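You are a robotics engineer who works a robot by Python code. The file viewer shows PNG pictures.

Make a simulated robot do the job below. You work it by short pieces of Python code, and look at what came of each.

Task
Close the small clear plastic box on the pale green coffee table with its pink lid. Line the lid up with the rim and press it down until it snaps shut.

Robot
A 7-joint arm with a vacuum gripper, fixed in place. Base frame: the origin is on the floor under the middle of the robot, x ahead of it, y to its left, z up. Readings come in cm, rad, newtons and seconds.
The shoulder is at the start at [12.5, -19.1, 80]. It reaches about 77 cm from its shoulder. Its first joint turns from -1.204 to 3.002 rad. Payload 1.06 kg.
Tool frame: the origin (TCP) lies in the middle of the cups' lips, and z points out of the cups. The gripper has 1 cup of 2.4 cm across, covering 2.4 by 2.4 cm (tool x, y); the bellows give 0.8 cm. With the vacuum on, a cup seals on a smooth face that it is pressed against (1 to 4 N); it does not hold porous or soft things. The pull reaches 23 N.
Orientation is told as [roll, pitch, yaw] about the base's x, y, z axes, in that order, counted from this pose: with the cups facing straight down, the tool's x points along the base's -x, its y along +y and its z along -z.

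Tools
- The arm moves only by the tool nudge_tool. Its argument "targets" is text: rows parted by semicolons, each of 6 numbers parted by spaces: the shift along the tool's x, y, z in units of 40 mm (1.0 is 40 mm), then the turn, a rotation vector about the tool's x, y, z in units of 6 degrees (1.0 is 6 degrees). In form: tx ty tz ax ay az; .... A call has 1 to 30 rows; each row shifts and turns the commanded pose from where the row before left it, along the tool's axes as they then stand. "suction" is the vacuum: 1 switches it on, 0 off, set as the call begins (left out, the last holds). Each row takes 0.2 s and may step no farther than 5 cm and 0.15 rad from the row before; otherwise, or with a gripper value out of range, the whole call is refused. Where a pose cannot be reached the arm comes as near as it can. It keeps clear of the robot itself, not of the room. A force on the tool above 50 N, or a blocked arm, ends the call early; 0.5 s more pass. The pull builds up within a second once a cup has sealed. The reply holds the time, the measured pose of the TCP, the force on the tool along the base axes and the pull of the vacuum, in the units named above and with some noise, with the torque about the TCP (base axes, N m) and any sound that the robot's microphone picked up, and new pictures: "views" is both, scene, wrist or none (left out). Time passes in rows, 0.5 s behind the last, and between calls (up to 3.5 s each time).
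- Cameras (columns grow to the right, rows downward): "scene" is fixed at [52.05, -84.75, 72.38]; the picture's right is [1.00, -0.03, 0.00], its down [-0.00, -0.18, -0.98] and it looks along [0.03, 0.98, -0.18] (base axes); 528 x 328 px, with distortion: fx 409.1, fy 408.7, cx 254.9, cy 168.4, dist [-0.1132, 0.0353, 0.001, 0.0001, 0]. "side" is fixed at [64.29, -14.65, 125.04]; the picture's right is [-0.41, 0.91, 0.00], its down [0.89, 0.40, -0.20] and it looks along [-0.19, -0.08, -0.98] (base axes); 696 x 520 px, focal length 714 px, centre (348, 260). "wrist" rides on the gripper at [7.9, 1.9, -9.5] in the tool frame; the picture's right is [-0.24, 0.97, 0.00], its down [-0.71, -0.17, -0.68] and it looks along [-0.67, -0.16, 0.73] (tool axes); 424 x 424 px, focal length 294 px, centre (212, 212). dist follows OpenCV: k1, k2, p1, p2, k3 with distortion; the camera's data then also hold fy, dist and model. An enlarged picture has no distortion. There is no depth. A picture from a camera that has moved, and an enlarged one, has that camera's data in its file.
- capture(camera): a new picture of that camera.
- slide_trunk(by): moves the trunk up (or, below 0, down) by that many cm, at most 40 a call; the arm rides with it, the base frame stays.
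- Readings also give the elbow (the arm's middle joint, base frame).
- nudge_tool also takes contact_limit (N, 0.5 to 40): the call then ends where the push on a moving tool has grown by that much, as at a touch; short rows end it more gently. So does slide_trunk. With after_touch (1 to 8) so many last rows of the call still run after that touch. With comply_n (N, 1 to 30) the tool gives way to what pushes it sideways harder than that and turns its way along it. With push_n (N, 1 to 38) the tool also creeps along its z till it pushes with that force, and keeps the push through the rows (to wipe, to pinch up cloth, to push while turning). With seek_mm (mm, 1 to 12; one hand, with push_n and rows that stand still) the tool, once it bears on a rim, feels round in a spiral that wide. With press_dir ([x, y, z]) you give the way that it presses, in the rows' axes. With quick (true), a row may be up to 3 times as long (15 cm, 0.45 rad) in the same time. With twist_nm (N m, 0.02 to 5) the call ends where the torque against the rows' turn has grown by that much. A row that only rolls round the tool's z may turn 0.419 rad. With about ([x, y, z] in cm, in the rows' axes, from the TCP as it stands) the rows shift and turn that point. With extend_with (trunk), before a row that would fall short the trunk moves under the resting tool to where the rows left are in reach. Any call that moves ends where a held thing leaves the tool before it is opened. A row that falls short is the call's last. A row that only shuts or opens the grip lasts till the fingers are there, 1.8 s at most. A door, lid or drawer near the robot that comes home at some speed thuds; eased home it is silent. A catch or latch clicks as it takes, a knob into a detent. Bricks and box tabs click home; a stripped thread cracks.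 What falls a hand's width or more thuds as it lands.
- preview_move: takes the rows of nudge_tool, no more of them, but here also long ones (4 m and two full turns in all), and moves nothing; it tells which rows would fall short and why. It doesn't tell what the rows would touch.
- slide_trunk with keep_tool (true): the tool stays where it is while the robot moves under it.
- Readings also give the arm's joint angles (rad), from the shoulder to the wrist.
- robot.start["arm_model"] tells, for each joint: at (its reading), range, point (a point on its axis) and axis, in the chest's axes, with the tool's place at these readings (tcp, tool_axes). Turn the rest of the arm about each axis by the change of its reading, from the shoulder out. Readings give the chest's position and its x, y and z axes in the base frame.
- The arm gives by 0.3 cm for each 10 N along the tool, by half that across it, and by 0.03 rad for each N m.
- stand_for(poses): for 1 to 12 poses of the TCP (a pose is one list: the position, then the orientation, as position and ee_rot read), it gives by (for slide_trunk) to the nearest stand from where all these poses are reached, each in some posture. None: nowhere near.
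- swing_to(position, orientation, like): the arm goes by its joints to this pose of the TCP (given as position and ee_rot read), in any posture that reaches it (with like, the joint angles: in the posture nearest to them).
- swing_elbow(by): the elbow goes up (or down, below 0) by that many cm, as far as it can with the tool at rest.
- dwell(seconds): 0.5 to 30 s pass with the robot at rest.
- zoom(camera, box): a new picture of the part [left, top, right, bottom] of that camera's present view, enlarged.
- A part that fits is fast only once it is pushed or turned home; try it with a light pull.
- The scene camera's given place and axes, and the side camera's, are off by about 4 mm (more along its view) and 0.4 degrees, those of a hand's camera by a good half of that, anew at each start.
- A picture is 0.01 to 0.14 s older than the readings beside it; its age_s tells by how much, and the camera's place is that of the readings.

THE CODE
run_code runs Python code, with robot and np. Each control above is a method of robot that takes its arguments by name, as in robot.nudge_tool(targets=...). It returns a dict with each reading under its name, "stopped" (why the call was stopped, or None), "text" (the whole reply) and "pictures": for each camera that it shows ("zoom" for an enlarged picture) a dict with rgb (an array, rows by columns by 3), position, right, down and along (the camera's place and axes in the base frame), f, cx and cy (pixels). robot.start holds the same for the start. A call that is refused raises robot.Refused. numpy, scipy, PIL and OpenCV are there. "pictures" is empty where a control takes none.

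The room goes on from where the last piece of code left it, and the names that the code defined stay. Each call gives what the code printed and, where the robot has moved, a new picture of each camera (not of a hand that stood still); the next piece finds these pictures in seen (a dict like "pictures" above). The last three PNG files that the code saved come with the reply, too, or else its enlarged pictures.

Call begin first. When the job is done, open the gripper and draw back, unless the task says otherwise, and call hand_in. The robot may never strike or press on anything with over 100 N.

Request:
begin()

```text
The code runs in /workdir/runs/start0.
t: 0.0
position: [40.07, -18.74, 73.33]
ee_rot: [0.001, 0.0, 0.002]
force: [-0.4, -0.9, 0.0]
wrist_torque: [0.03, 0.01, 0.0]
pull: 0.0
joint angles: [2.241, 0.96, -1.016, 2.053, -1.401, 2.011, -2.026]
elbow: [31.89, -42.45, 79.61]
trunk travel left (down, up): [-10.0, 39.2]
chest position: [11.04, -0.11, 81.39]
chest axes: [[0.7114, -0.0001, -0.7028], [0.0002, 1.0, 0.0], [0.7028, -0.0001, 0.7114]]
at 0 s; pictures: scene, wrist, side
```

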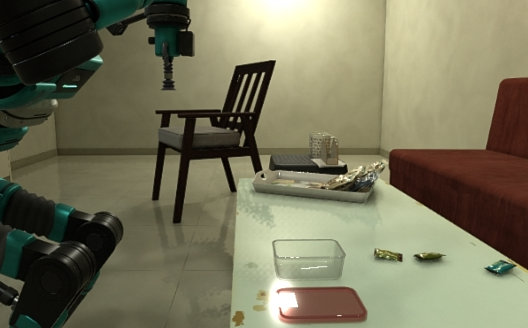

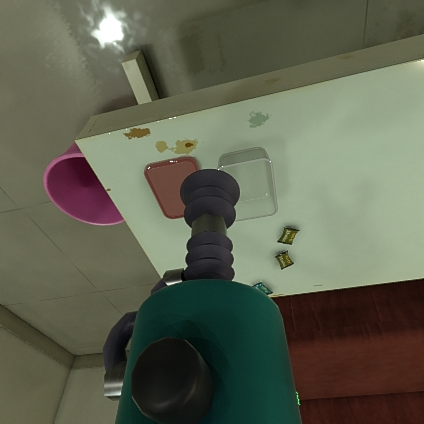

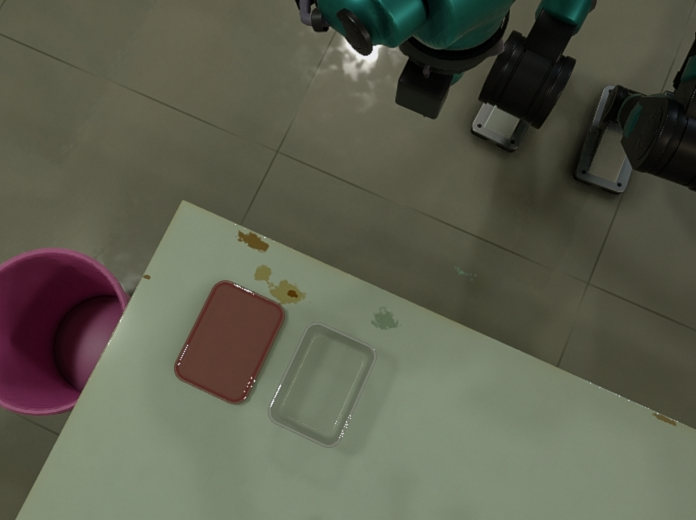

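```python
print(robot.start.keys())
for k,v in robot.start.items():
    if k!='pictures': print(k, v)
for c,p in robot.start['pictures'].items():
    print(c, {k:v for k,v in p.items() if k!='rgb'})
from PIL import Image
z1=robot.zoom(camera='side',box=[160,260,400,460])['pictures']['zoom']
z2=robot.zoom(camera='scene',box=[255,225,385,328])['pictures']['zoom']
for z in (z1,z2): print({k:v for k,v in z.items() if k!='rgb'}, z['rgb'].shape)
```

```text
dict_keys(['stopped', 'text', 't', 'position', 'ee_rot', 'force', 'wrist_torque', 'pull', 'joint angles', 'elbow', 'trunk travel left (down, up)', 'chest position', 'chest axes', 'pictures', 'arm_model'])
stopped None
text t: 0.0
position: [40.07, -18.74, 73.33]
ee_rot: [0.001, 0.0, 0.002]
force: [-0.4, -0.9, 0.0]
wrist_torque: [0.03, 0.01, 0.0]
pull: 0.0
joint angles: [2.241, 0.96, -1.016, 2.053, -1.401, 2.011, -2.026]
elbow: [31.89, -42.45, 79.61]
trunk travel left (down, up): [-10.0, 39.2]
chest position: [11.04, -0.11, 81.39]
chest axes: [[0.7114, -0.0001, -0.7028], [0.0002, 1.0, 0.0], [0.7028, -0.0001, 0.7114]]
t 0.0
position [40.07, -18.74, 73.33]
ee_rot [0.001, 0.0, 0.002]
force [-0.4, -0.9, 0.0]
wrist_torque [0.03, 0.01, 0.0]
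pull 0.0
joint angles [2.241, 0.96, -1.016, 2.053, -1.401, 2.011, -2.026]
elbow [31.89, -42.45, 79.61]
trunk travel left (down, up) [-10.0, 39.2]
chest position [11.04, -0.11, 81.39]
chest axes [[0.7114, -0.0001, -0.7028], [0.0002, 1.0, 0.0], [0.7028, -0.0001, 0.7114]]
arm_model {'at': [2.24065, 0.96063, -1.01631, 2.05286, -1.40115, 2.00992, -2.02703], 'range': [[-1.15192, 2.96706], [-0.40143, 2.56563], [-2.56563, 2.56563], [0.03491, 2.51327], [-2.86234, 2.86234], [-2.00713, 2.00713], [-3.00197, 3.00197]], 'point': [[2.0, -12.44, 0.0], [2.0, -19.14, 0.0], [6.06, -26.56, 3.22], [16.18, -42.46, 13.16], [17.49, -36.67, 20.39], [13.43, -18.68, 27.71], [17.29, -18.68, 23.8]], 'axis': [[0.0, -1.0, 0.0], [0.6209, 0.0, -0.7839], [0.4491, -0.8196, 0.3557], [-0.8661, -0.3017, 0.3985], [-0.0139, 0.8116, 0.5841], [-0.6387, 0.4422, -0.6296], [0.7022, 0.0005, -0.712]], 'slides': [False, False, False, False, False, False, False], 'tcp': [26.28, -18.67, 14.68], 'tool_axes': [[-0.712, 0.0019, -0.7022], [0.001, 1.0, 0.0017], [0.7022, 0.0005, -0.712]]}
scene {'position': array([ 52.05, -84.75,  72.38]), 'right': array([ 0.9997, -0.0256,  0.    ]), 'down': array([-0.0045, -0.1753, -0.9845]), 'along': array([ 0.0252,  0.9842, -0.1754]), 'f': 409.1, 'cx': 254.9, 'cy': 168.4, 'fy': 408.7, 'dist': array([-1.132e-01,  3.530e-02,  1.000e-03,  1.000e-04,  0.000e+00]), 'model': 'radial', 'age_s': 0.097}
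wrist {'position': array([ 32.25, -16.68,  82.77]), 'right': array([ 2.387e-01,  9.710e-01, -2.000e-04]), 'down': array([ 0.7089, -0.1741,  0.6836]), 'along': array([ 0.6637, -0.1633, -0.7299]), 'f': 293.7, 'cx': 212.0, 'cy': 212.0, 'age_s': 0.039}
side {'position': array([ 64.29, -14.65, 125.04]), 'right': array([-0.4126,  0.9109,  0.    ]), 'down': array([ 0.8919,  0.4039, -0.2032]), 'along': array([-0.1851, -0.0838, -0.9791]), 'f': 714.3, 'cx': 348.0, 'cy': 260.0, 'age_s': 0.093}
{'position': array([ 64.29, -14.65, 125.04]), 'right': array([-0.4126,  0.9109,  0.    ]), 'down': array([ 0.8919,  0.4039, -0.2032]), 'along': array([-0.1851, -0.0838, -0.9791]), 'f': 1857.3, 'cx': 524.8, 'cy': 0.0, 'age_s': 0.093} (520, 696, 3)
{'position': array([ 52.05, -84.75,  72.38]), 'right': array([ 0.9997, -0.0256,  0.    ]), 'down': array([-0.0045, -0.1753, -0.9845]), 'along': array([ 0.0252,  0.9842, -0.1754]), 'f': 1252.0, 'cx': 59.2, 'cy': -173.7, 'age_s': 0.097} (328, 528, 3)
at 0 s; pictures: 002_zoom.png, 003_zoom.png
```

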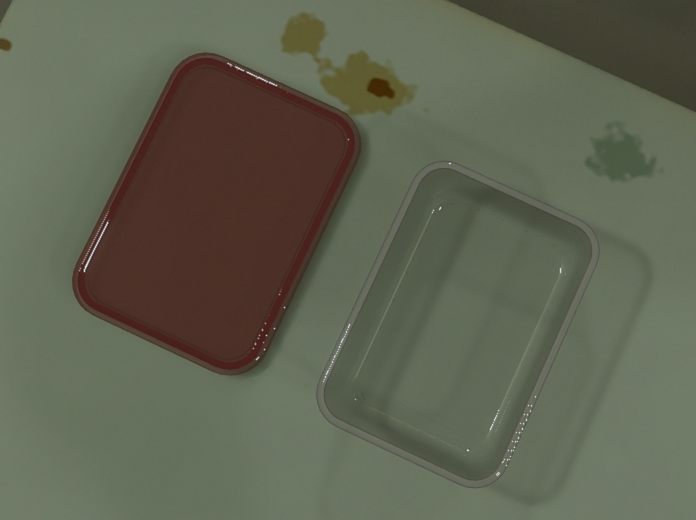

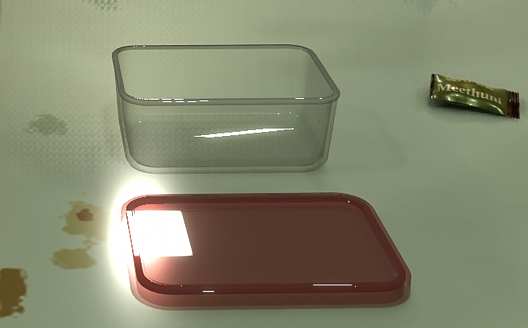

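```python
import cv2, pickle
def zoom(cam,box): return robot.zoom(camera=cam,box=box)['pictures']['zoom']
def ray(p,u,v):
    if 'dist' in p and p.get('dist') is not None:
        K=np.array([[p['f'],0,p['cx']],[0,p.get('fy',p['f']),p['cy']],[0,0,1]])
        x,y=cv2.undistortPoints(np.array([[[u,v]]],float),K,np.array(p['dist']))[0,0]
    else:
        x=(u-p['cx'])/p['f'];y=(v-p['cy'])/p.get('fy',p['f'])
    d=x*np.array(p['right'])+y*np.array(p['down'])+np.array(p['along'])
    return np.array(p['position'],float),d/np.linalg.norm(d)
def onz(p,u,v,z):
    o,d=ray(p,u,v); return o+d*(z-o[2])/d[2]
def proj(p,X):
    X=np.atleast_2d(X)-np.array(p['position'])
    x=X@p['right']/(X@p['along']);y=X@p['down']/(X@p['along'])
    if 'dist' in p and p.get('dist') is not None:
        k1,k2,p1,p2,k3=p['dist'];r2=x*x+y*y;s=1+k1*r2+k2*r2**2+k3*r2**3
        x,y=x*s+2*p1*x*y+p2*(r2+2*x*x),y*s+p1*(r2+2*y*y)+2*p2*x*y
    return np.c_[x*p['f']+p['cx'],y*p.get('fy',p['f'])+p['cy']]
def tri(*obs):
    A=np.zeros((3,3));b=np.zeros(3)
    for p,u,v in obs:
        o,d=ray(p,u,v);M=np.eye(3)-np.outer(d,d);A+=M;b+=M@o
    X=np.linalg.solve(A,b)
    return X,[np.linalg.norm((np.eye(3)-np.outer(ray(p,u,v)[1],ray(p,u,v)[1]))@(X-ray(p,u,v)[0])) for p,u,v in obs]
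print(tri((z1,380,88),(z2,84,214)))
print(tri((z1,620,155),(z2,46,124)))
sl=zoom('side',[165,275,300,410]); sb=zoom('side',[255,315,390,450])
cl=zoom('scene',[272,272,372,328]); cb=zoom('scene',[265,230,355,286])
def save(p,name,scale=1):
    im=Image.fromarray(p['rgb'] if isinstance(p,dict) else p)
    if scale!=1: im=im.resize((int(im.width*scale),int(im.height*scale)),Image.BICUBIC)
    im.save(name)
save(np.hstack([sl['rgb'],sb['rgb']]),'a.png'); save(cl,'b.png',2); save(cb,'c.png',2)
```

```text
(array([ 54.90101742, -26.03381116,  42.02462229]), [np.float64(0.09646745360581982), np.float64(0.09646745360580836)])
(array([ 53.17969729, -14.92477914,  42.03174012]), [np.float64(0.1244410117912286), np.float64(0.12444101179123178)])
at 0 s; pictures: a.png, b.png, c.png
```

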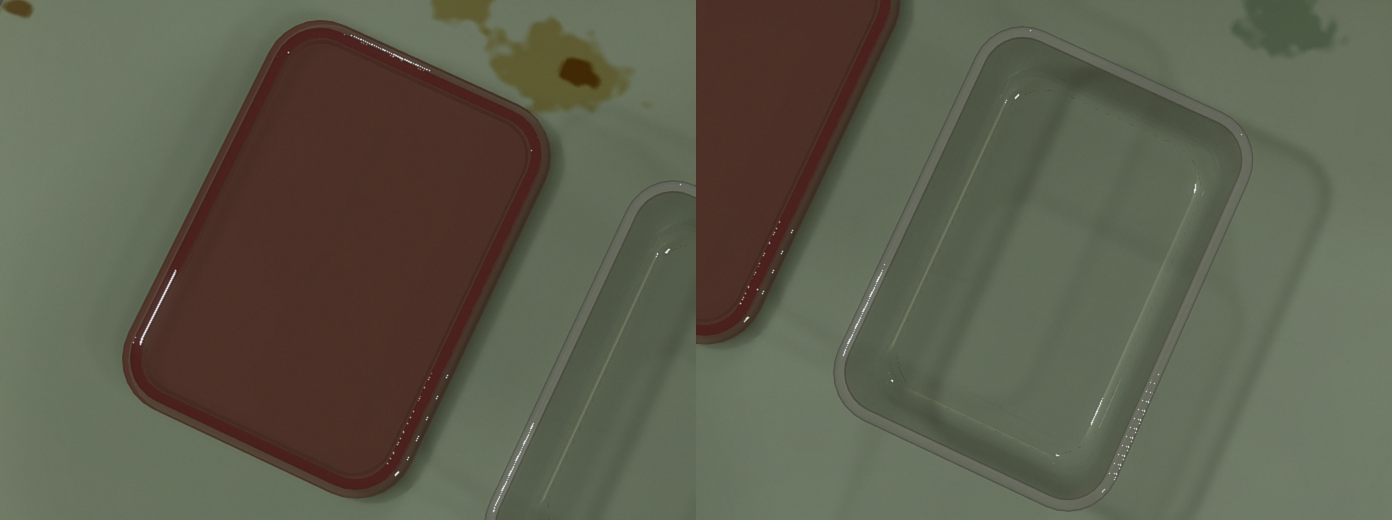

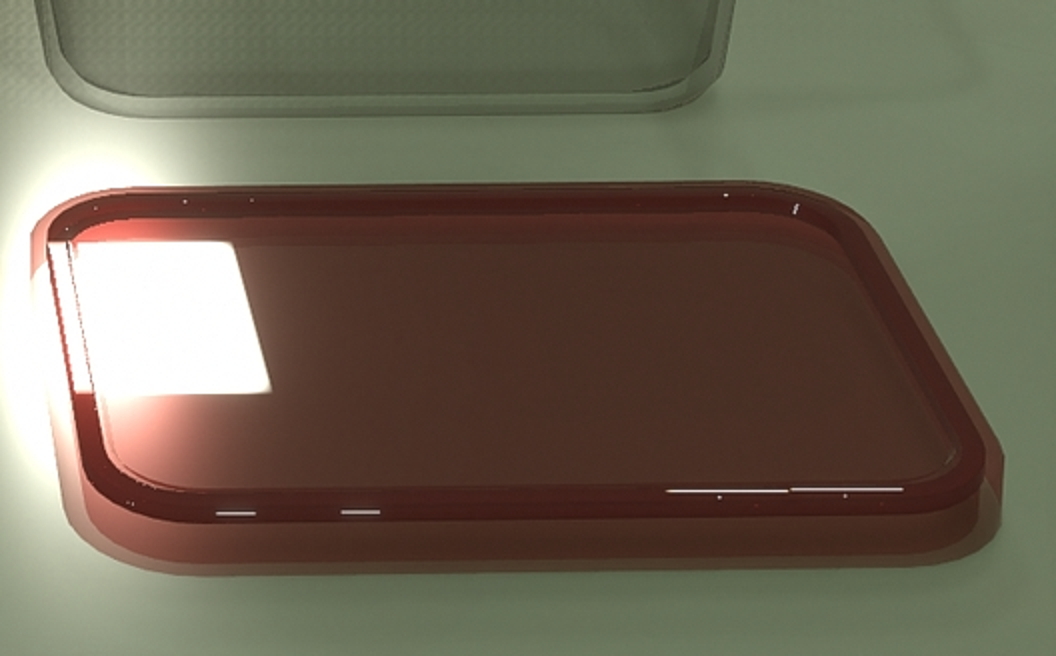

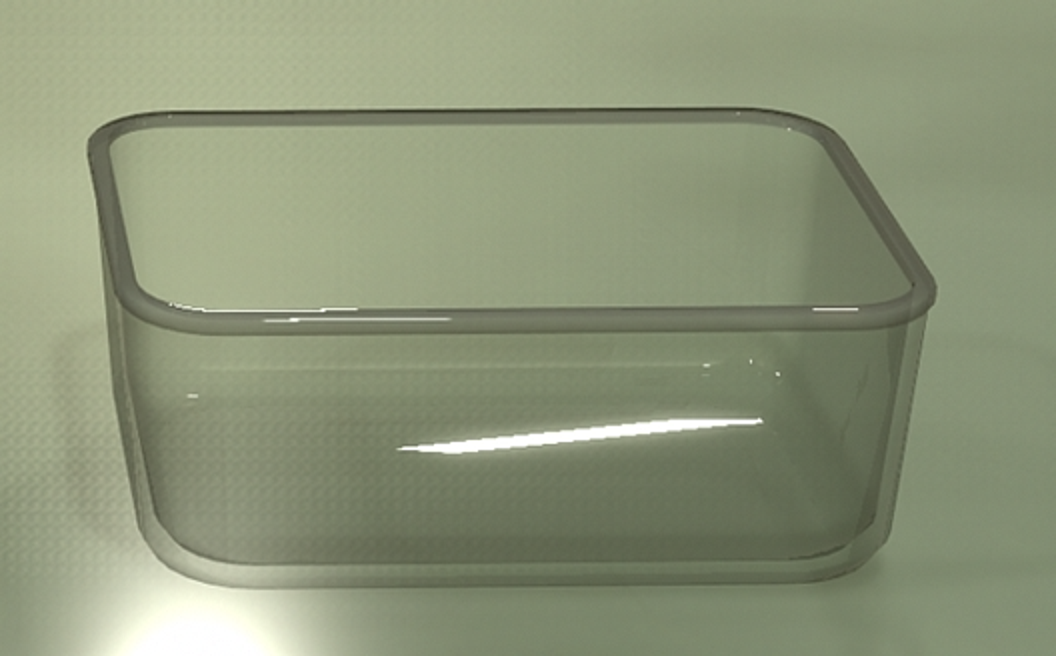

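```python
from scipy.optimize import least_squares
from scipy import ndimage as ndi
def rr(cx,cy,th,a,b,r,z,n=200):
    # a,b half sizes; returns pts and outward normals
    segs=[]
    L=[2*(b-r),np.pi*r/2,2*(a-r),np.pi*r/2]*2
    S=np.cumsum([0]+L); s=(np.arange(n)+.5)/n*S[-1]
    P=[];N=[]
    for t in s:
        k=np.searchsorted(S,t)-1; f=(t-S[k])/L[k]
        q=k//2; ang=q*np.pi/2
        c=[(a-r,b-r),(-(a-r),b-r),(-(a-r),-(b-r)),(a-r,-(b-r))]
        if k%2==0:
            nn=np.array([np.cos(ang),np.sin(ang)]); p=np.array(c[q-1])*(1-f)+np.array(c[q])*f+r*nn
        else:
            ang+=f*np.pi/2; nn=np.array([np.cos(ang),np.sin(ang)]); p=np.array(c[q])+r*nn
        P.append(p);N.append(nn)
    R=np.array([[np.cos(th),-np.sin(th)],[np.sin(th),np.cos(th)]])
    P=np.array(P)@R.T+[cx,cy];N=np.array(N)@R.T
    return np.c_[P,np.full(n,z)],np.c_[N,np.zeros(n)]
def sd(P,cx,cy,th,a,b,r):
    R=np.array([[np.cos(th),-np.sin(th)],[np.sin(th),np.cos(th)]])
    q=np.abs((P[:,:2]-[cx,cy])@R)-[a-r,b-r]
    return np.linalg.norm(np.maximum(q,0),axis=1)+np.minimum(q.max(1),0)-r
def fitrr(P,x0):
    s=least_squares(lambda x:sd(P,*x),x0,loss='soft_l1',f_scale=0.02)
    return s.x,np.std(sd(P,*s.x))
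def redcont(p,thr=0):
    im=p['rgb'].astype(float); m=(im[...,0]-im[...,1])>thr
    m=ndi.binary_opening(m,iterations=2); lab,n=ndi.label(m); k=np.argmax(np.bincount(lab.ravel())[1:])+1
    m=ndi.binary_fill_holes(lab==k)
    c=max(cv2.findContours(m.astype(np.uint8),cv2.RETR_EXTERNAL,cv2.CHAIN_APPROX_NONE)[0],key=len)[:,0]
    return c
c=redcont(sl)
for z in (42,42.5,43):
    P=np.array([onz(sl,u+.5,v+.5,z) for u,v in c]); print(z,fitrr(P,[61,-29,0,6.5,4.7,1.5]))
def greycont(p):
    im=cv2.GaussianBlur(p['rgb'].astype(float),(0,0),1.0); d=im[...,1]-im[...,2]
    return d
d=greycont(sb)
save(np.clip((d-5)*12,0,255).astype(np.uint8),'a.png')
# rim corner points triangulation
print(sb['rgb'][200,200:230])
```

```text
42 (array([ 6.30114089e+01, -3.02373269e+01, -1.97370673e-03,  6.38216758e+00,
        4.71530298e+00,  1.78548314e+00]), np.float64(0.011253399991619764))
42.5 (array([ 6.30191080e+01, -3.01434742e+01, -1.97351937e-03,  6.34373848e+00,
        4.68691134e+00,  1.77474793e+00]), np.float64(0.011185530989445209))
43 (array([ 6.30268072e+01, -3.00496214e+01, -1.97333137e-03,  6.30530939e+00,
        4.65851968e+00,  1.76401260e+00]), np.float64(0.01111766338326324))
[[ 98 107  88]
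 [ 97 107  88]
 [ 98 108  89]
 [ 98 108  89]
 [ 99 109  89]
 [ 99 109  90]
 [ 99 109  90]
 [ 99 109  90]
 [ 99 110  90]
 [ 99 110  90]
 [100 110  91]
 [ 98 106  89]
 [ 77  83  68]
 [ 89  93  81]
 [101 104  92]
 [ 98 102  89]
 [101 105  92]
 [101 106  93]
 [104 109  96]
 [102 107  95]
 [102 107  95]
 [103 107  95]
 [105 109  97]
 [ 98 101  89]
 [ 74  78  64]
 [ 74  79  64]
 [ 81  89  73]
 [ 80  88  72]
 [ 80  88  71]
 [ 81  88  72]]
at 0 s; pictures: a.png
```

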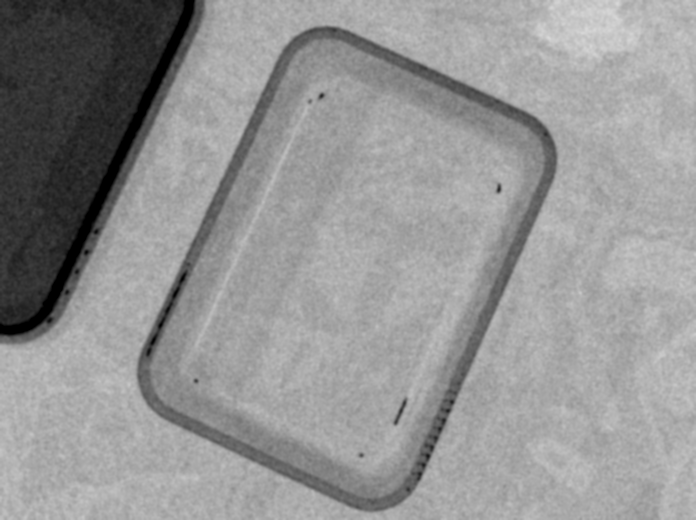

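```python
def boxcont(p,thr=15.5):
    d=greycont(p); im=p['rgb'].astype(float)
    m=(d<thr)&((im[...,0]-im[...,1])<3)|((d<thr)&(im[...,1]>150))
    m=ndi.binary_closing(m,iterations=1); m=ndi.binary_fill_holes(m); m=ndi.binary_opening(m,iterations=6)
    lab,n=ndi.label(m); k=np.argmax(np.bincount(lab.ravel())[1:])+1
    return max(cv2.findContours((lab==k).astype(np.uint8),cv2.RETR_EXTERNAL,cv2.CHAIN_APPROX_NONE)[0],key=len)[:,0]
cbx=boxcont(sb); print(len(cbx))
for z in (46,46.5,47,47.5):
    P=np.array([onz(sb,u+.5,v+.5,z) for u,v in cbx]); x,e=fitrr(P,[62.5,-18,0,6.2,4.5,1.5]); print(z,x.round(3),e)
    pts=[(90,150),(130,114),(300,110),(600,107),(740,107),(820,120),(880,195),(936,290),(800,328),(500,332),(220,334),(120,296),(100,220)]
    P=np.array([onz(cb,u/2,v/2,z) for u,v in pts]); x,e=fitrr(P,[62.5,-18,0,6.2,4.5,1.5]); print('  scene',z,x.round(3),e)
print(robot.stand_for(poses=[[63,-30,42.5,0,0,0],[63,-18,47,0,0,0],[63,-30,55,0,0,0],[63,-18,60,0,0,0]])['text'])
```

```text
1246
46 [ 6.3039e+01 -1.8240e+01 -1.0000e-03  6.0020e+00  4.2910e+00  1.4890e+00] 0.010034668011077864
  scene 46 [ 6.3049e+01 -1.7121e+01 -2.0000e-03  6.0420e+00  4.6020e+00  1.3020e+00] 0.02570907038859667
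46.5 [ 6.3047e+01 -1.8217e+01 -1.0000e-03  5.9650e+00  4.2640e+00  1.4800e+00] 0.009971175643165357
  scene 46.5 [ 6.2840e+01 -1.8403e+01 -2.0000e-03  5.9280e+00  4.5140e+00  1.2770e+00] 0.0252206752436185
47 [ 6.3055e+01 -1.8194e+01 -1.0000e-03  5.9270e+00  4.2360e+00  1.4700e+00] 0.009907683460736325
  scene 47 [ 62.632 -19.685   1.569   4.427   5.813   1.252] 0.02473237839243385
47.5 [ 6.3063e+01 -1.8172e+01 -1.0000e-03  5.8890e+00  4.2090e+00  1.4610e+00] 0.009844191454860898
  scene 47.5 [ 62.423 -20.967   4.711   4.34    5.698   1.228] 0.024244175241433675
by: -10.0
at 0 s; pictures: scene, wrist, side
```

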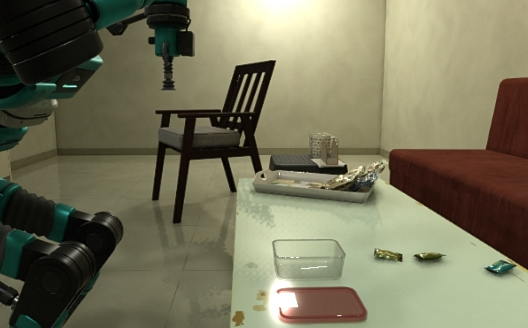

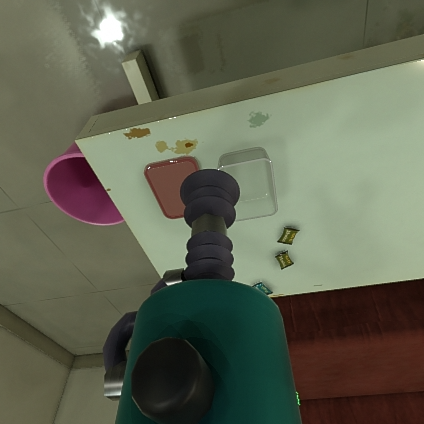

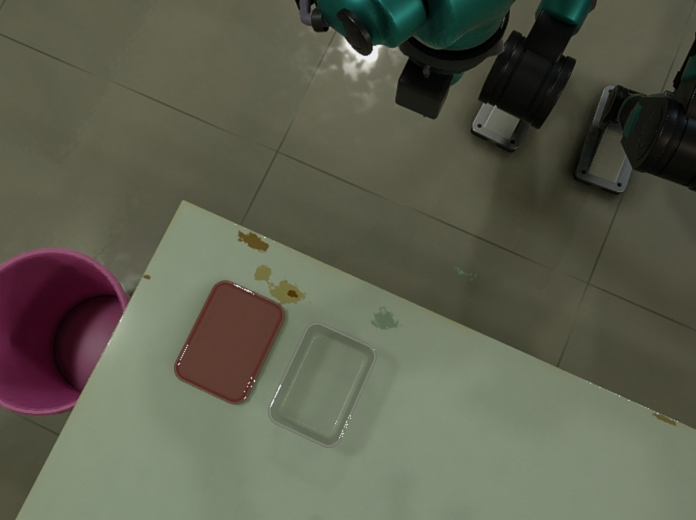

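```python
from scipy.spatial.transform import Rotation as Rot
R0=np.diag([-1.,1,-1])
def Rof(rpy): return Rot.from_euler('xyz',rpy).as_matrix()@R0
st={'p':np.array(robot.start['position'],float),'R':Rof(robot.start['ee_rot'])}
def rows_to(p,rpy,p0,Rc,step=2.0,astep=0.08,n=None):
    p=np.array(p,float);R1=Rof(rpy)
    rv=Rot.from_matrix(Rc.T@R1).as_rotvec()
    if n is None: n=int(max(1,np.ceil(np.linalg.norm(p-p0)/step),np.ceil(np.linalg.norm(rv)/astep)))
    rows=[];R=Rc.copy()
    for i in range(n):
        d=R.T@((p-p0)/n)
        rows.append(np.r_[d/4,rv/n/np.radians(6)]); R=R@Rot.from_rotvec(rv/n).as_matrix()
    return rows
def txt(rows): return '; '.join(' '.join('%.5f'%x for x in r) for r in rows)
for tgt in ([63,-30.1,55],[63,-30.1,42.5],[63,-18.2,46.5]):
    print(robot.preview_move(targets=txt(rows_to(tgt,[0,0,0],st['p'],st['R'],3)))['text'])
```

```text
every row is in reach
would fall short: row 14 (row 14: joint 7 at its end (1 is at the shoulder); short by 1.6 cm and 0.0 rad; another posture of the arm reaches the last pose; with extend_with the robot looks for a place from which the rows are in reach)
every row is in reach
at 0 s; pictures: scene, wrist, side
```

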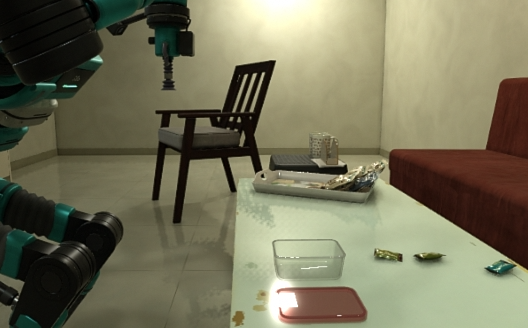

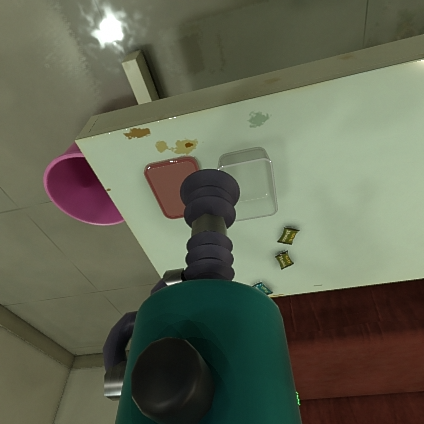

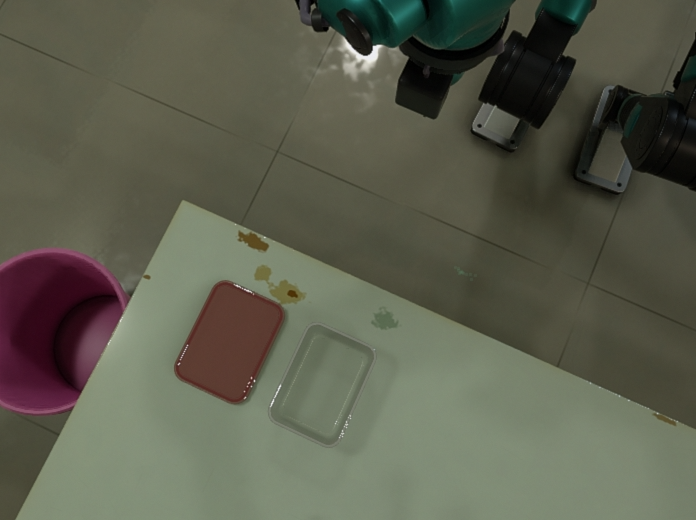

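```python
r=robot.slide_trunk(by=-9.5); print(r['text'])
def upd(r):
    st['p']=np.array(r['position'],float); st['R']=Rof(r['ee_rot']); st['r']=r
upd(r)
for yaw in (0,-0.5,-1.33):
  for tgt in ([63,-30.1,55],[63,-30.1,42],[63,-18.2,45.5]):
    print(yaw,tgt,robot.preview_move(targets=txt(rows_to(tgt,[0,0,yaw],st['p'],st['R'],3)))['text'])
```

```text
t: 1.6
position: [40.05, -18.67, 63.77]
ee_rot: [0.001, -0.002, 0.002]
force: [0.4, -0.4, -0.1]
wrist_torque: [-0.02, 0.01, -0.02]
pull: 0.0
joint angles: [2.227, 0.984, -0.96, 2.154, -1.389, 2.009, -1.96]
elbow: [33.26, -43.18, 69.87]
trunk travel left (down, up): [-0.5, 48.7]
chest position: [13.3, 0.03, 72.88]
chest axes: [[0.6735, 0.0, -0.7391], [0.0, 1.0, 0.0], [0.7391, 0.0, 0.6735]]
0 [63, -30.1, 55] every row is in reach
0 [63, -30.1, 42] every row is in reach
0 [63, -18.2, 45.5] every row is in reach
-0.5 [63, -30.1, 55] every row is in reach
-0.5 [63, -30.1, 42] every row is in reach
-0.5 [63, -18.2, 45.5] every row is in reach
-1.33 [63, -30.1, 55] every row is in reach
-1.33 [63, -30.1, 42] every row is in reach
-1.33 [63, -18.2, 45.5] every row is in reach
at 2 s; pictures: scene, wrist, side
```

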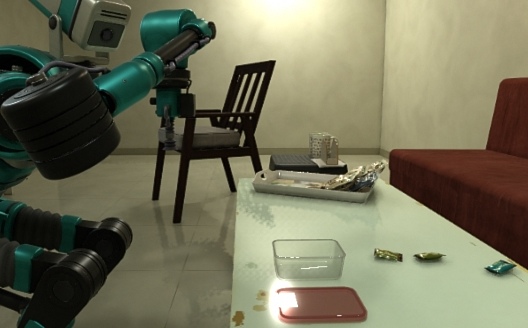

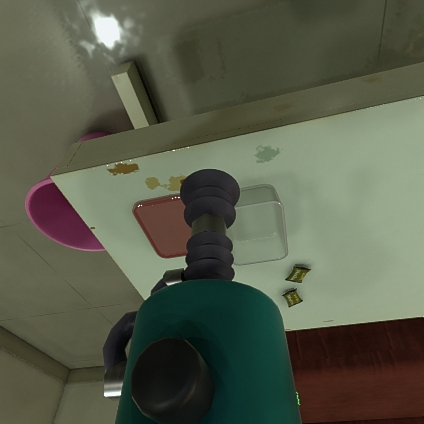

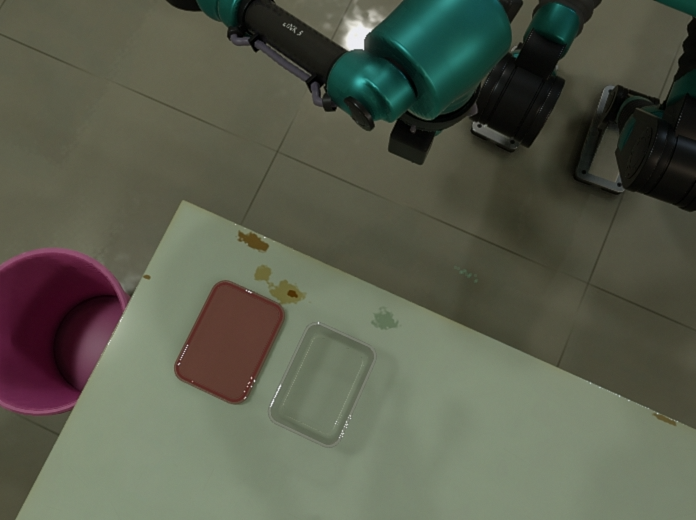

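```python
cmd={'p':st['p'].copy(),'R':st['R'].copy()}
log=[]
def go(p,rpy=(0,0,0),step=2.0,fromcmd=False,n=None,quiet=False,**kw):
    p0,Rc=(cmd['p'],cmd['R']) if fromcmd else (st['p'],st['R'])
    r=robot.nudge_tool(targets=txt(rows_to(p,rpy,p0,Rc,step,n=n)),**kw); upd(r)
    cmd['p']=np.array(p,float);cmd['R']=Rof(rpy)
    if not quiet: print(r['stopped'],r['position'],r['ee_rot'],'F',r['force'],'T',r['wrist_torque'],'pull',r['pull'],'q',r['joint angles'], r.get('sound',''))
    return r
def cap(cam): 
    r=robot.capture(camera=cam); return r['pictures'][cam]
W=[]
go([58,-24,56]); robot.dwell(seconds=0.5); W.append(cap('wrist'))
go([63,-18.2,52]); robot.dwell(seconds=0.5); W.append(cap('wrist'))
go([63,-30.1,52]); robot.dwell(seconds=0.5); W.append(cap('wrist'))
save(np.hstack([w['rgb'] for w in W]),'a.png')
```

```text
None [57.98, -24.16, 55.96] [0.001, 0.0, 0.002] F [-0.1, -0.2, -0.3] T [-0.01, 0.04, -0.01] pull 0.1 q [2.251, 0.88, -1.244, 1.435, -1.696, 1.765, -2.613] 
None [62.93, -18.29, 52.01] [0.001, 0.0, 0.002] F [-0.6, 0.3, 1.5] T [-0.02, 0.0, -0.02] pull 0.0 q [2.224, 0.632, -1.283, 1.183, -1.773, 1.682, -2.621] 
None [63.0, -30.05, 52.13] [-0.005, -0.001, -0.011] F [-0.8, -0.6, -0.1] T [-0.02, 0.0, 0.0] pull 0.1 q [2.217, 0.833, -1.26, 1.107, -1.766, 1.667, -2.887]
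at 9 s; pictures: scene, wrist, side, a.png
```

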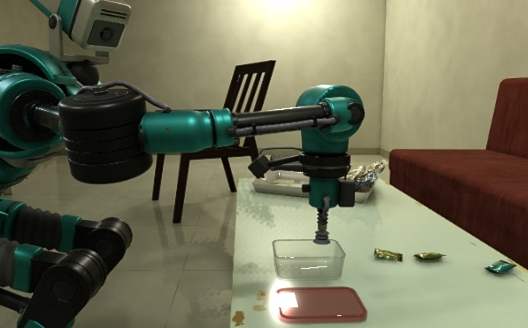

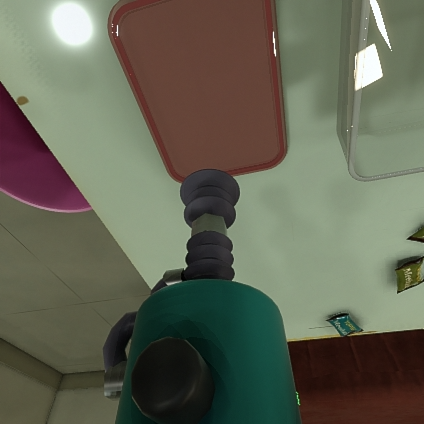

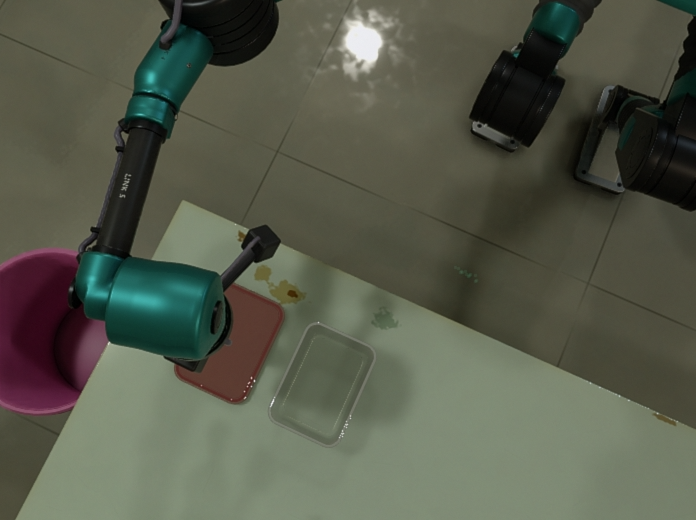

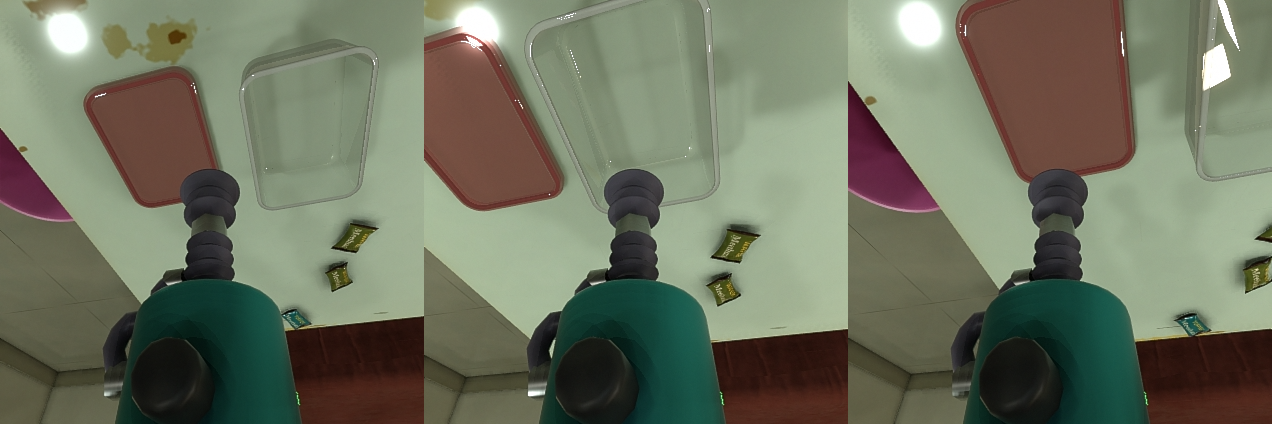

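```python
def lidfit(p,z,maskfn=None):
    c=redcont2(p)
    P=np.array([onz(p,u+.5,v+.5,z) for u,v in c]); return fitrr(P,[63,-30,0,6.3,4.7,1.7])
def redcont2(p):
    im=p['rgb'].astype(float); 
    m=((im[...,0]-im[...,1])>8)&((im[...,2]-im[...,1])<12)
    m[290:]=0
    m=ndi.binary_opening(m,iterations=1); lab,n=ndi.label(m); k=np.argmax(np.bincount(lab.ravel())[1:])+1
    m=ndi.binary_fill_holes(lab==k)
    c=max(cv2.findContours(m.astype(np.uint8),cv2.RETR_EXTERNAL,cv2.CHAIN_APPROX_NONE)[0],key=len)[:,0]
    ok=(c[:,0]>2)&(c[:,1]>2)&(c[:,0]<421)&~((abs(c[:,0]-210)<36)&(c[:,1]>163))
    return c[ok]
for yaw in (-0.6,-1.57,-2.9):
    go([63,-30.1,51],(0,0,yaw)); robot.dwell(seconds=0.5); W.append(cap('wrist'))
for w in W:
    x,e=lidfit(w,42.5); print(w['position'],x.round(3),round(e,3))
save(np.hstack([w['rgb'] for w in W[3:]]),'a.png')
```

```text
None [63.06, -29.9, 50.93] [0.001, 0.003, -0.601] F [-0.6, 0.0, -0.7] T [0.03, 0.02, 0.01] pull 0.1 q [2.178, 0.829, -1.234, 1.098, -1.78, 1.655, -2.304] 
None [63.04, -30.45, 50.99] [-0.005, -0.002, -1.562] F [0.3, -0.7, -0.5] T [0.03, 0.0, 0.04] pull 0.0 q [2.157, 0.827, -1.185, 1.096, -1.812, 1.679, -1.356] 
None [62.97, -29.84, 51.13] [-0.002, 0.004, -2.903] F [0.0, 0.6, 0.8] T [0.01, 0.0, -0.01] pull 0.1 q [2.133, 0.82, -1.141, 1.114, -1.836, 1.686, -0.002] 
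[ 50.09 -22.18  65.48] [ 62.701 -29.982   0.      6.408   4.643   1.683] 0.046
[ 55.1  -16.26  61.54] [ 6.2841e+01 -3.0070e+01 -5.0000e-03  6.4300e+00  4.8480e+00  2.0960e+00] 0.077
[ 55.15 -27.78  61.54] [ 6.2783e+01 -3.0005e+01 -1.0000e-03  6.3770e+00  4.6620e+00  1.7120e+00] 0.021
[ 57.48 -23.83  60.36] [ 6.2703e+01 -2.9817e+01 -3.0000e-03  6.3960e+00  4.6860e+00  1.7230e+00] 0.017
[ 64.76 -22.35  60.56] [ 6.2896e+01 -2.9717e+01  1.0000e-03  6.4180e+00  4.7060e+00  1.7690e+00] 0.021
[ 71.   -29.64  60.6 ] [ 6.3161e+01 -2.9744e+01 -1.0000e-03  6.3710e+00  4.6630e+00  1.6900e+00] 0.024
at 19 s; pictures: scene, wrist, side, a.png
```

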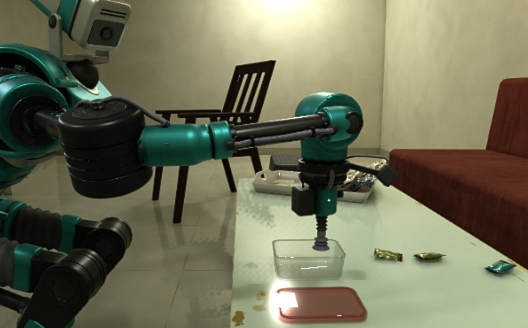

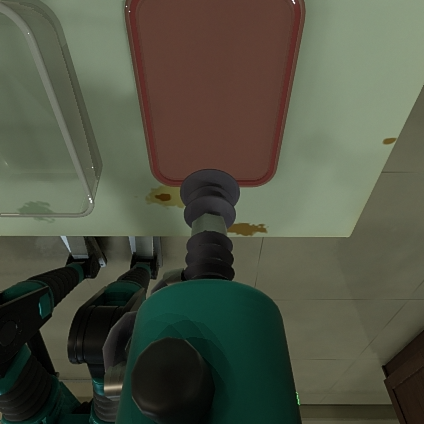

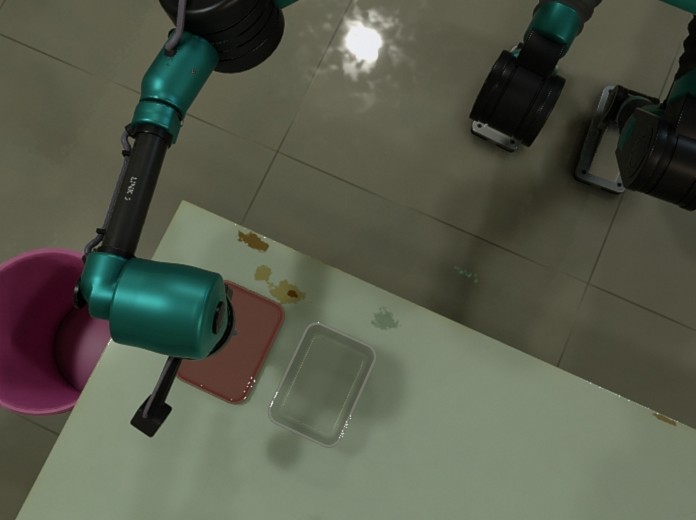

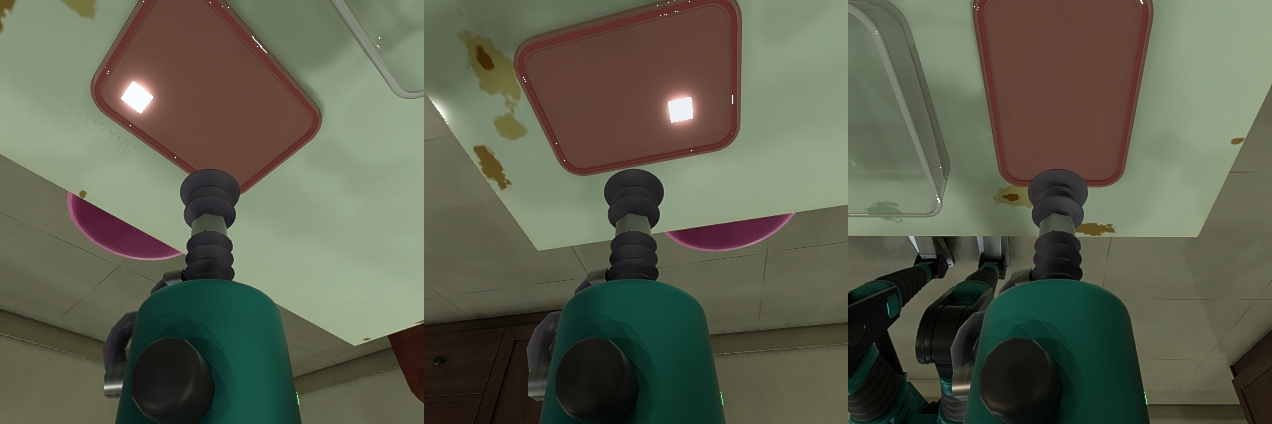

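```python
Y=-2.9
def settle(t=0.5):
    r=robot.dwell(seconds=t); upd(r); print('  settle',r['position'],r['ee_rot'],'F',r['force'],'T',r['wrist_torque'],'pull',r['pull']); return r
settle()
go([63.8,-18.0,50.5],(0,0,Y),step=1.5); settle()
wb=cap('wrist')
wz=[zoom('wrist',b) for b in ([60,0,220,160],[200,0,360,160],[60,90,220,250],[200,90,360,250])]
save(np.vstack([np.hstack([wz[0]['rgb'],wz[1]['rgb']]),np.hstack([wz[2]['rgb'],wz[3]['rgb']])]),'a.png')
```

```text
settle [62.97, -29.83, 51.11] [-0.002, 0.004, -2.903] F [0.0, 0.3, -0.5] T [0.0, 0.05, 0.0] pull 0.1
None [63.74, -18.16, 50.49] [0.0, 0.004, -2.903] F [-0.5, 0.1, -0.8] T [-0.03, -0.01, -0.01] pull 0.1 q [2.142, 0.59, -1.168, 1.133, -1.878, 1.7, 0.239] 
  settle [63.76, -18.19, 50.46] [-0.002, 0.004, -2.903] F [-0.4, 0.0, -0.4] T [0.01, 0.02, -0.01] pull 0.0
at 22 s; pictures: scene, wrist, side, a.png
```

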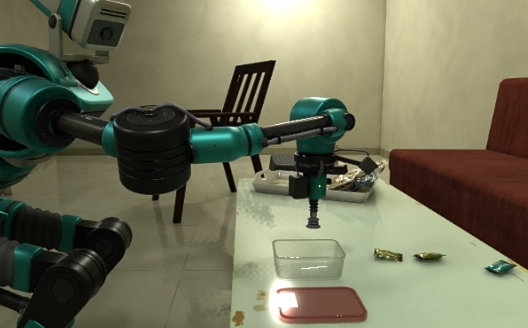

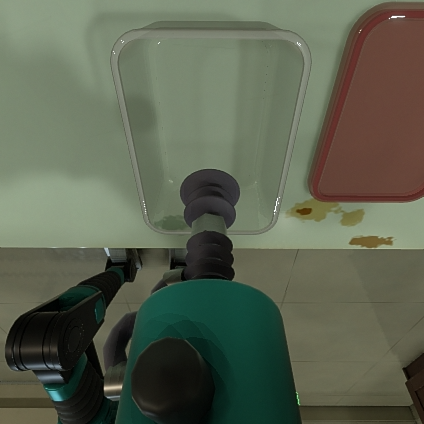

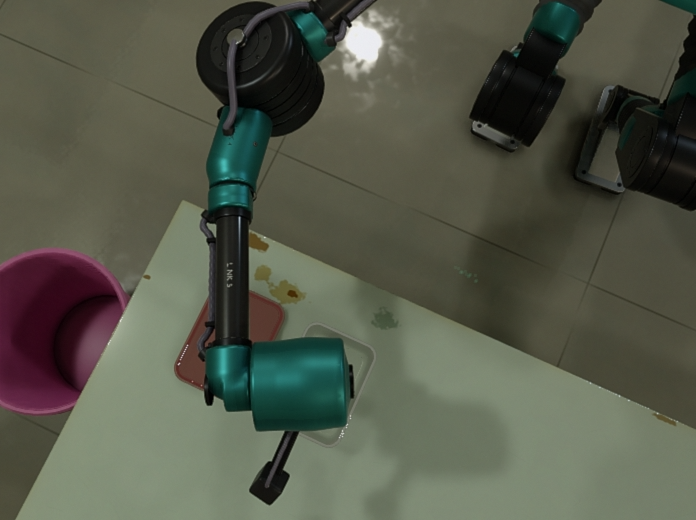

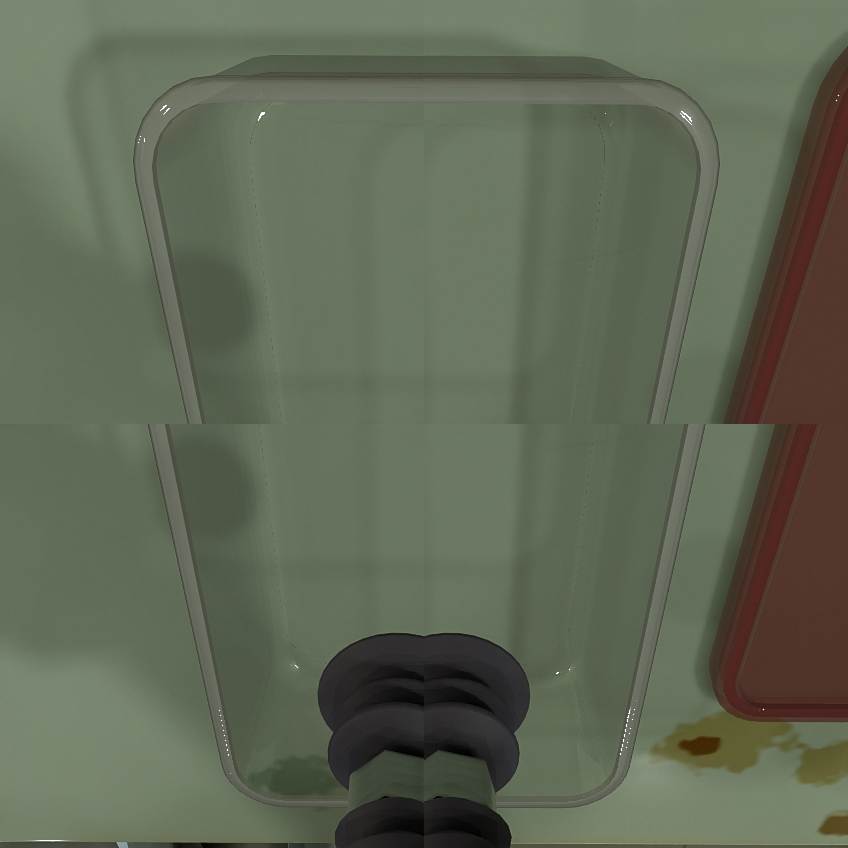

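```python
wzb=zoom('wrist',[90,10,330,250])
def edgefit(p,x0,z,width=6,sign=-1,feat=None,valid=None,iters=3,n=240):
    # find outer edge along normals in a feature image, fit rounded rectangle
    F=feat(p); x=np.array(x0,float)
    for it in range(iters):
        P,N=rr(*x,z,n=n); uv=proj(p,P); un=proj(p,P+0.05*N)-uv; un/=np.linalg.norm(un,axis=1)[:,None]
        s=np.arange(-width,width+.01,0.25); E=[]
        for a,b in zip(uv,un):
            q=a[None]+s[:,None]*b
            if q.min()<1 or q[:,0].max()>F.shape[1]-2 or q[:,1].max()>F.shape[0]-2: continue
            if valid is not None and not valid(a): continue
            f=ndi.map_coordinates(F,[q[:,1]-.5,q[:,0]-.5],order=1); g=sign*np.gradient(ndi.gaussian_filter1d(f,2))
            k=np.argmax(g); E.append(q[k])
        E=np.array(E); Q=np.array([onz(p,u,v,z) for u,v in E]); x,e=fitrr(Q,x)
    return x,np.median(abs(sd(Q,*x))),E
def draw(p,Ps,scale=2,E=None):
    im=cv2.resize(p['rgb'],None,fx=scale,fy=scale,interpolation=cv2.INTER_CUBIC)
    im=np.clip(im*1.4,0,255).astype(np.uint8)
    for P,col in Ps:
        for u,v in proj(p,P): cv2.circle(im,(int(u*scale),int(v*scale)),1,col,-1)
    if E is not None:
        for u,v in E: cv2.circle(im,(int(u*scale),int(v*scale)),1,(0,0,255),-1)
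    return im
gb=lambda p: cv2.GaussianBlur(p['rgb'][...,1].astype(float)-p['rgb'][...,2],(0,0),0.8)
for z in (46.2,46.5,46.8):
    x,e,E=edgefit(wzb,[63.2,-17.9,0,5.97,4.27,1.48],z,width=8,sign=1,feat=gb,valid=lambda a:not(abs(a[0]-212)<55 and a[1]>270))
    print(z,x.round(3),e)
save(draw(wzb,[(rr(*x,z)[0],(255,0,0))],E=E),'a.png')
```

```text
46.2 [ 6.3067e+01 -1.7855e+01 -3.0000e-03  6.1170e+00  4.3660e+00  1.5560e+00] 0.007315270724901568
46.5 [ 6.3261e+01 -1.7857e+01 -3.0000e-03  5.9820e+00  4.2710e+00  1.5210e+00] 0.007386981280009586
46.8 [ 6.3454e+01 -1.7858e+01 -3.0000e-03  5.8480e+00  4.1750e+00  1.4890e+00] 0.006874447065085887
at 22 s; pictures: a.png
```

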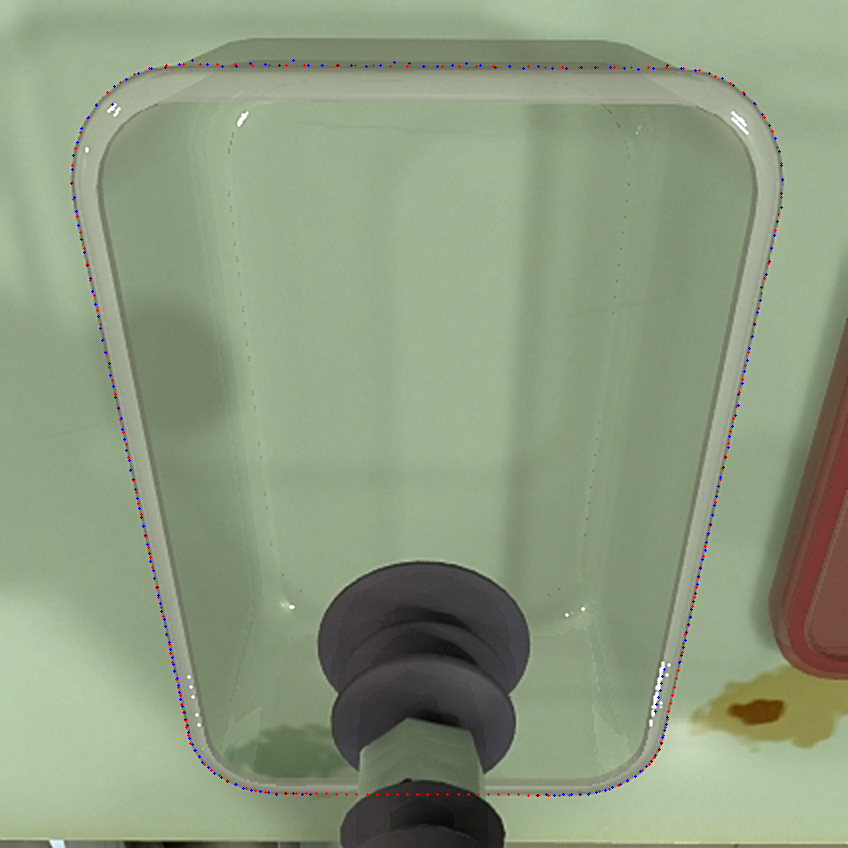

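```python
go([62.95,-29.87,50.5],(0,0,Y),step=1.5)
go([62.95,-29.87,44.5],(0,0,Y),step=1.0,fromcmd=True); settle(1.0)
wl=zoom('wrist',[40,0,380,340]); sc=zoom('scene',[265,255,385,328])
```

```text
None [62.94, -29.87, 50.57] [0.004, -0.006, -2.9] F [0.1, -0.2, -0.7] T [0.0, -0.02, 0.0] pull 0.1 q [2.122, 0.812, -1.14, 1.098, -1.848, 1.686, -0.01] 
None [63.02, -29.8, 44.69] [0.004, -0.007, -2.9] F [-0.3, 0.6, 0.1] T [-0.03, 0.01, 0.0] pull 0.1 q [2.023, 0.787, -1.155, 1.051, -1.873, 1.562, -0.031] 
  settle [63.01, -29.81, 44.71] [0.004, -0.007, -2.9] F [0.1, 0.0, -0.3] T [-0.03, 0.0, 0.0] pull 0.0
at 26 s; pictures: scene, wrist, side, 058_zoom.png, 059_zoom.png
```

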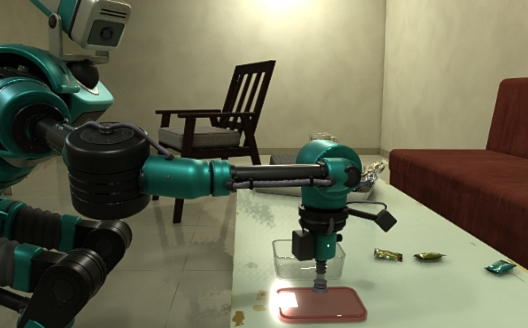

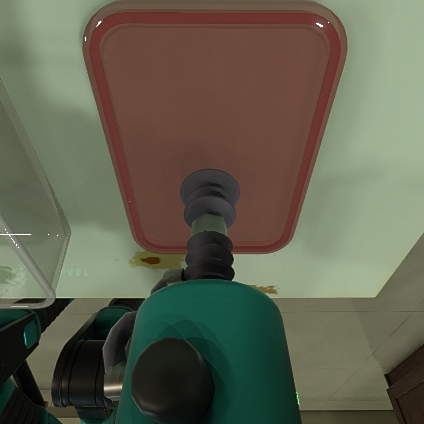

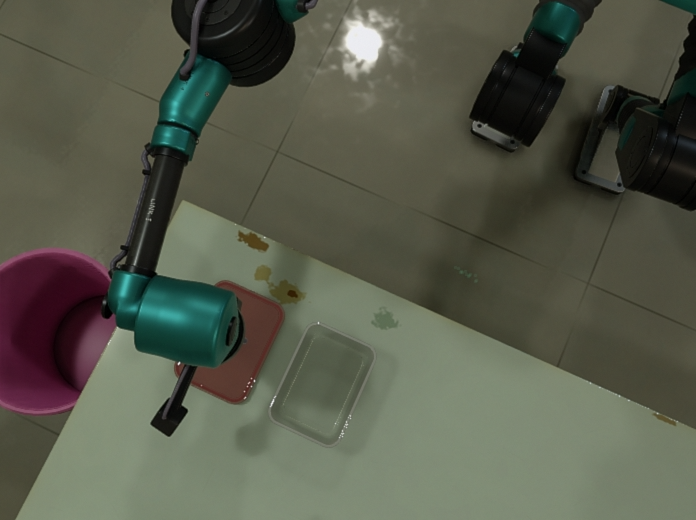

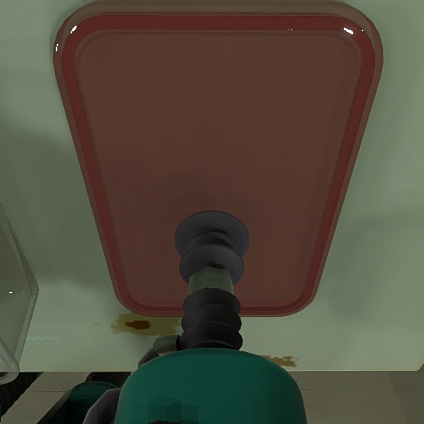

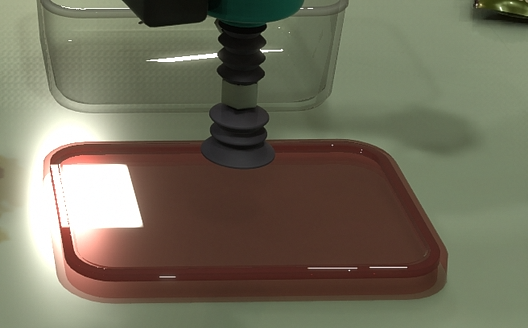

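```python
rg=lambda p: cv2.GaussianBlur((p['rgb'][...,0].astype(float)-p['rgb'][...,1])/(p['rgb'].astype(float).sum(2)+20)*200,(0,0),0.7)
valid=lambda a:not(abs(a[0]-212)<45 and a[1]>205)
for z in (42.6,42.9,43.2):
    x,e,E=edgefit(wl,[63.2,-29.8,0,6.0,4.3,1.5],z,width=5,sign=-1,feat=rg,valid=valid)
    print(z,x.round(3),e)
im1=draw(wl,[(rr(*x,z)[0],(255,255,0))],E=E)
cz=zoom('wrist',[170,150,250,230])
t=np.linspace(0,2*np.pi,60); tcp=st['p']
im2=draw(cz,[(tcp+np.c_[1.2*np.cos(t),1.2*np.sin(t),0*t],(255,255,0))])
save(np.hstack([im1,im2]),'a.png')
save(draw(sc,[(tcp+np.c_[1.2*np.cos(t),1.2*np.sin(t),0*t],(255,255,0)),(rr(62.95,-29.87,0,6.35,4.69,1.77,42)[0],(0,255,255)),(rr(62.95,-29.87,0,6.35,4.69,1.77,42.9)[0],(0,255,0))]),'b.png')
```

```text
42.6 [ 6.3120e+01 -2.9821e+01 -1.0000e-03  6.2830e+00  4.5730e+00  1.6650e+00] 0.04145525700074548
42.9 [ 6.3324e+01 -2.9786e+01 -4.0000e-03  6.1250e+00  4.5260e+00  1.7550e+00] 0.013529758611263043
43.2 [ 6.3338e+01 -2.9763e+01 -2.0000e-03  5.7220e+00  4.4310e+00  1.6110e+00] 0.010803541579700537
at 26 s; pictures: a.png, b.png
```

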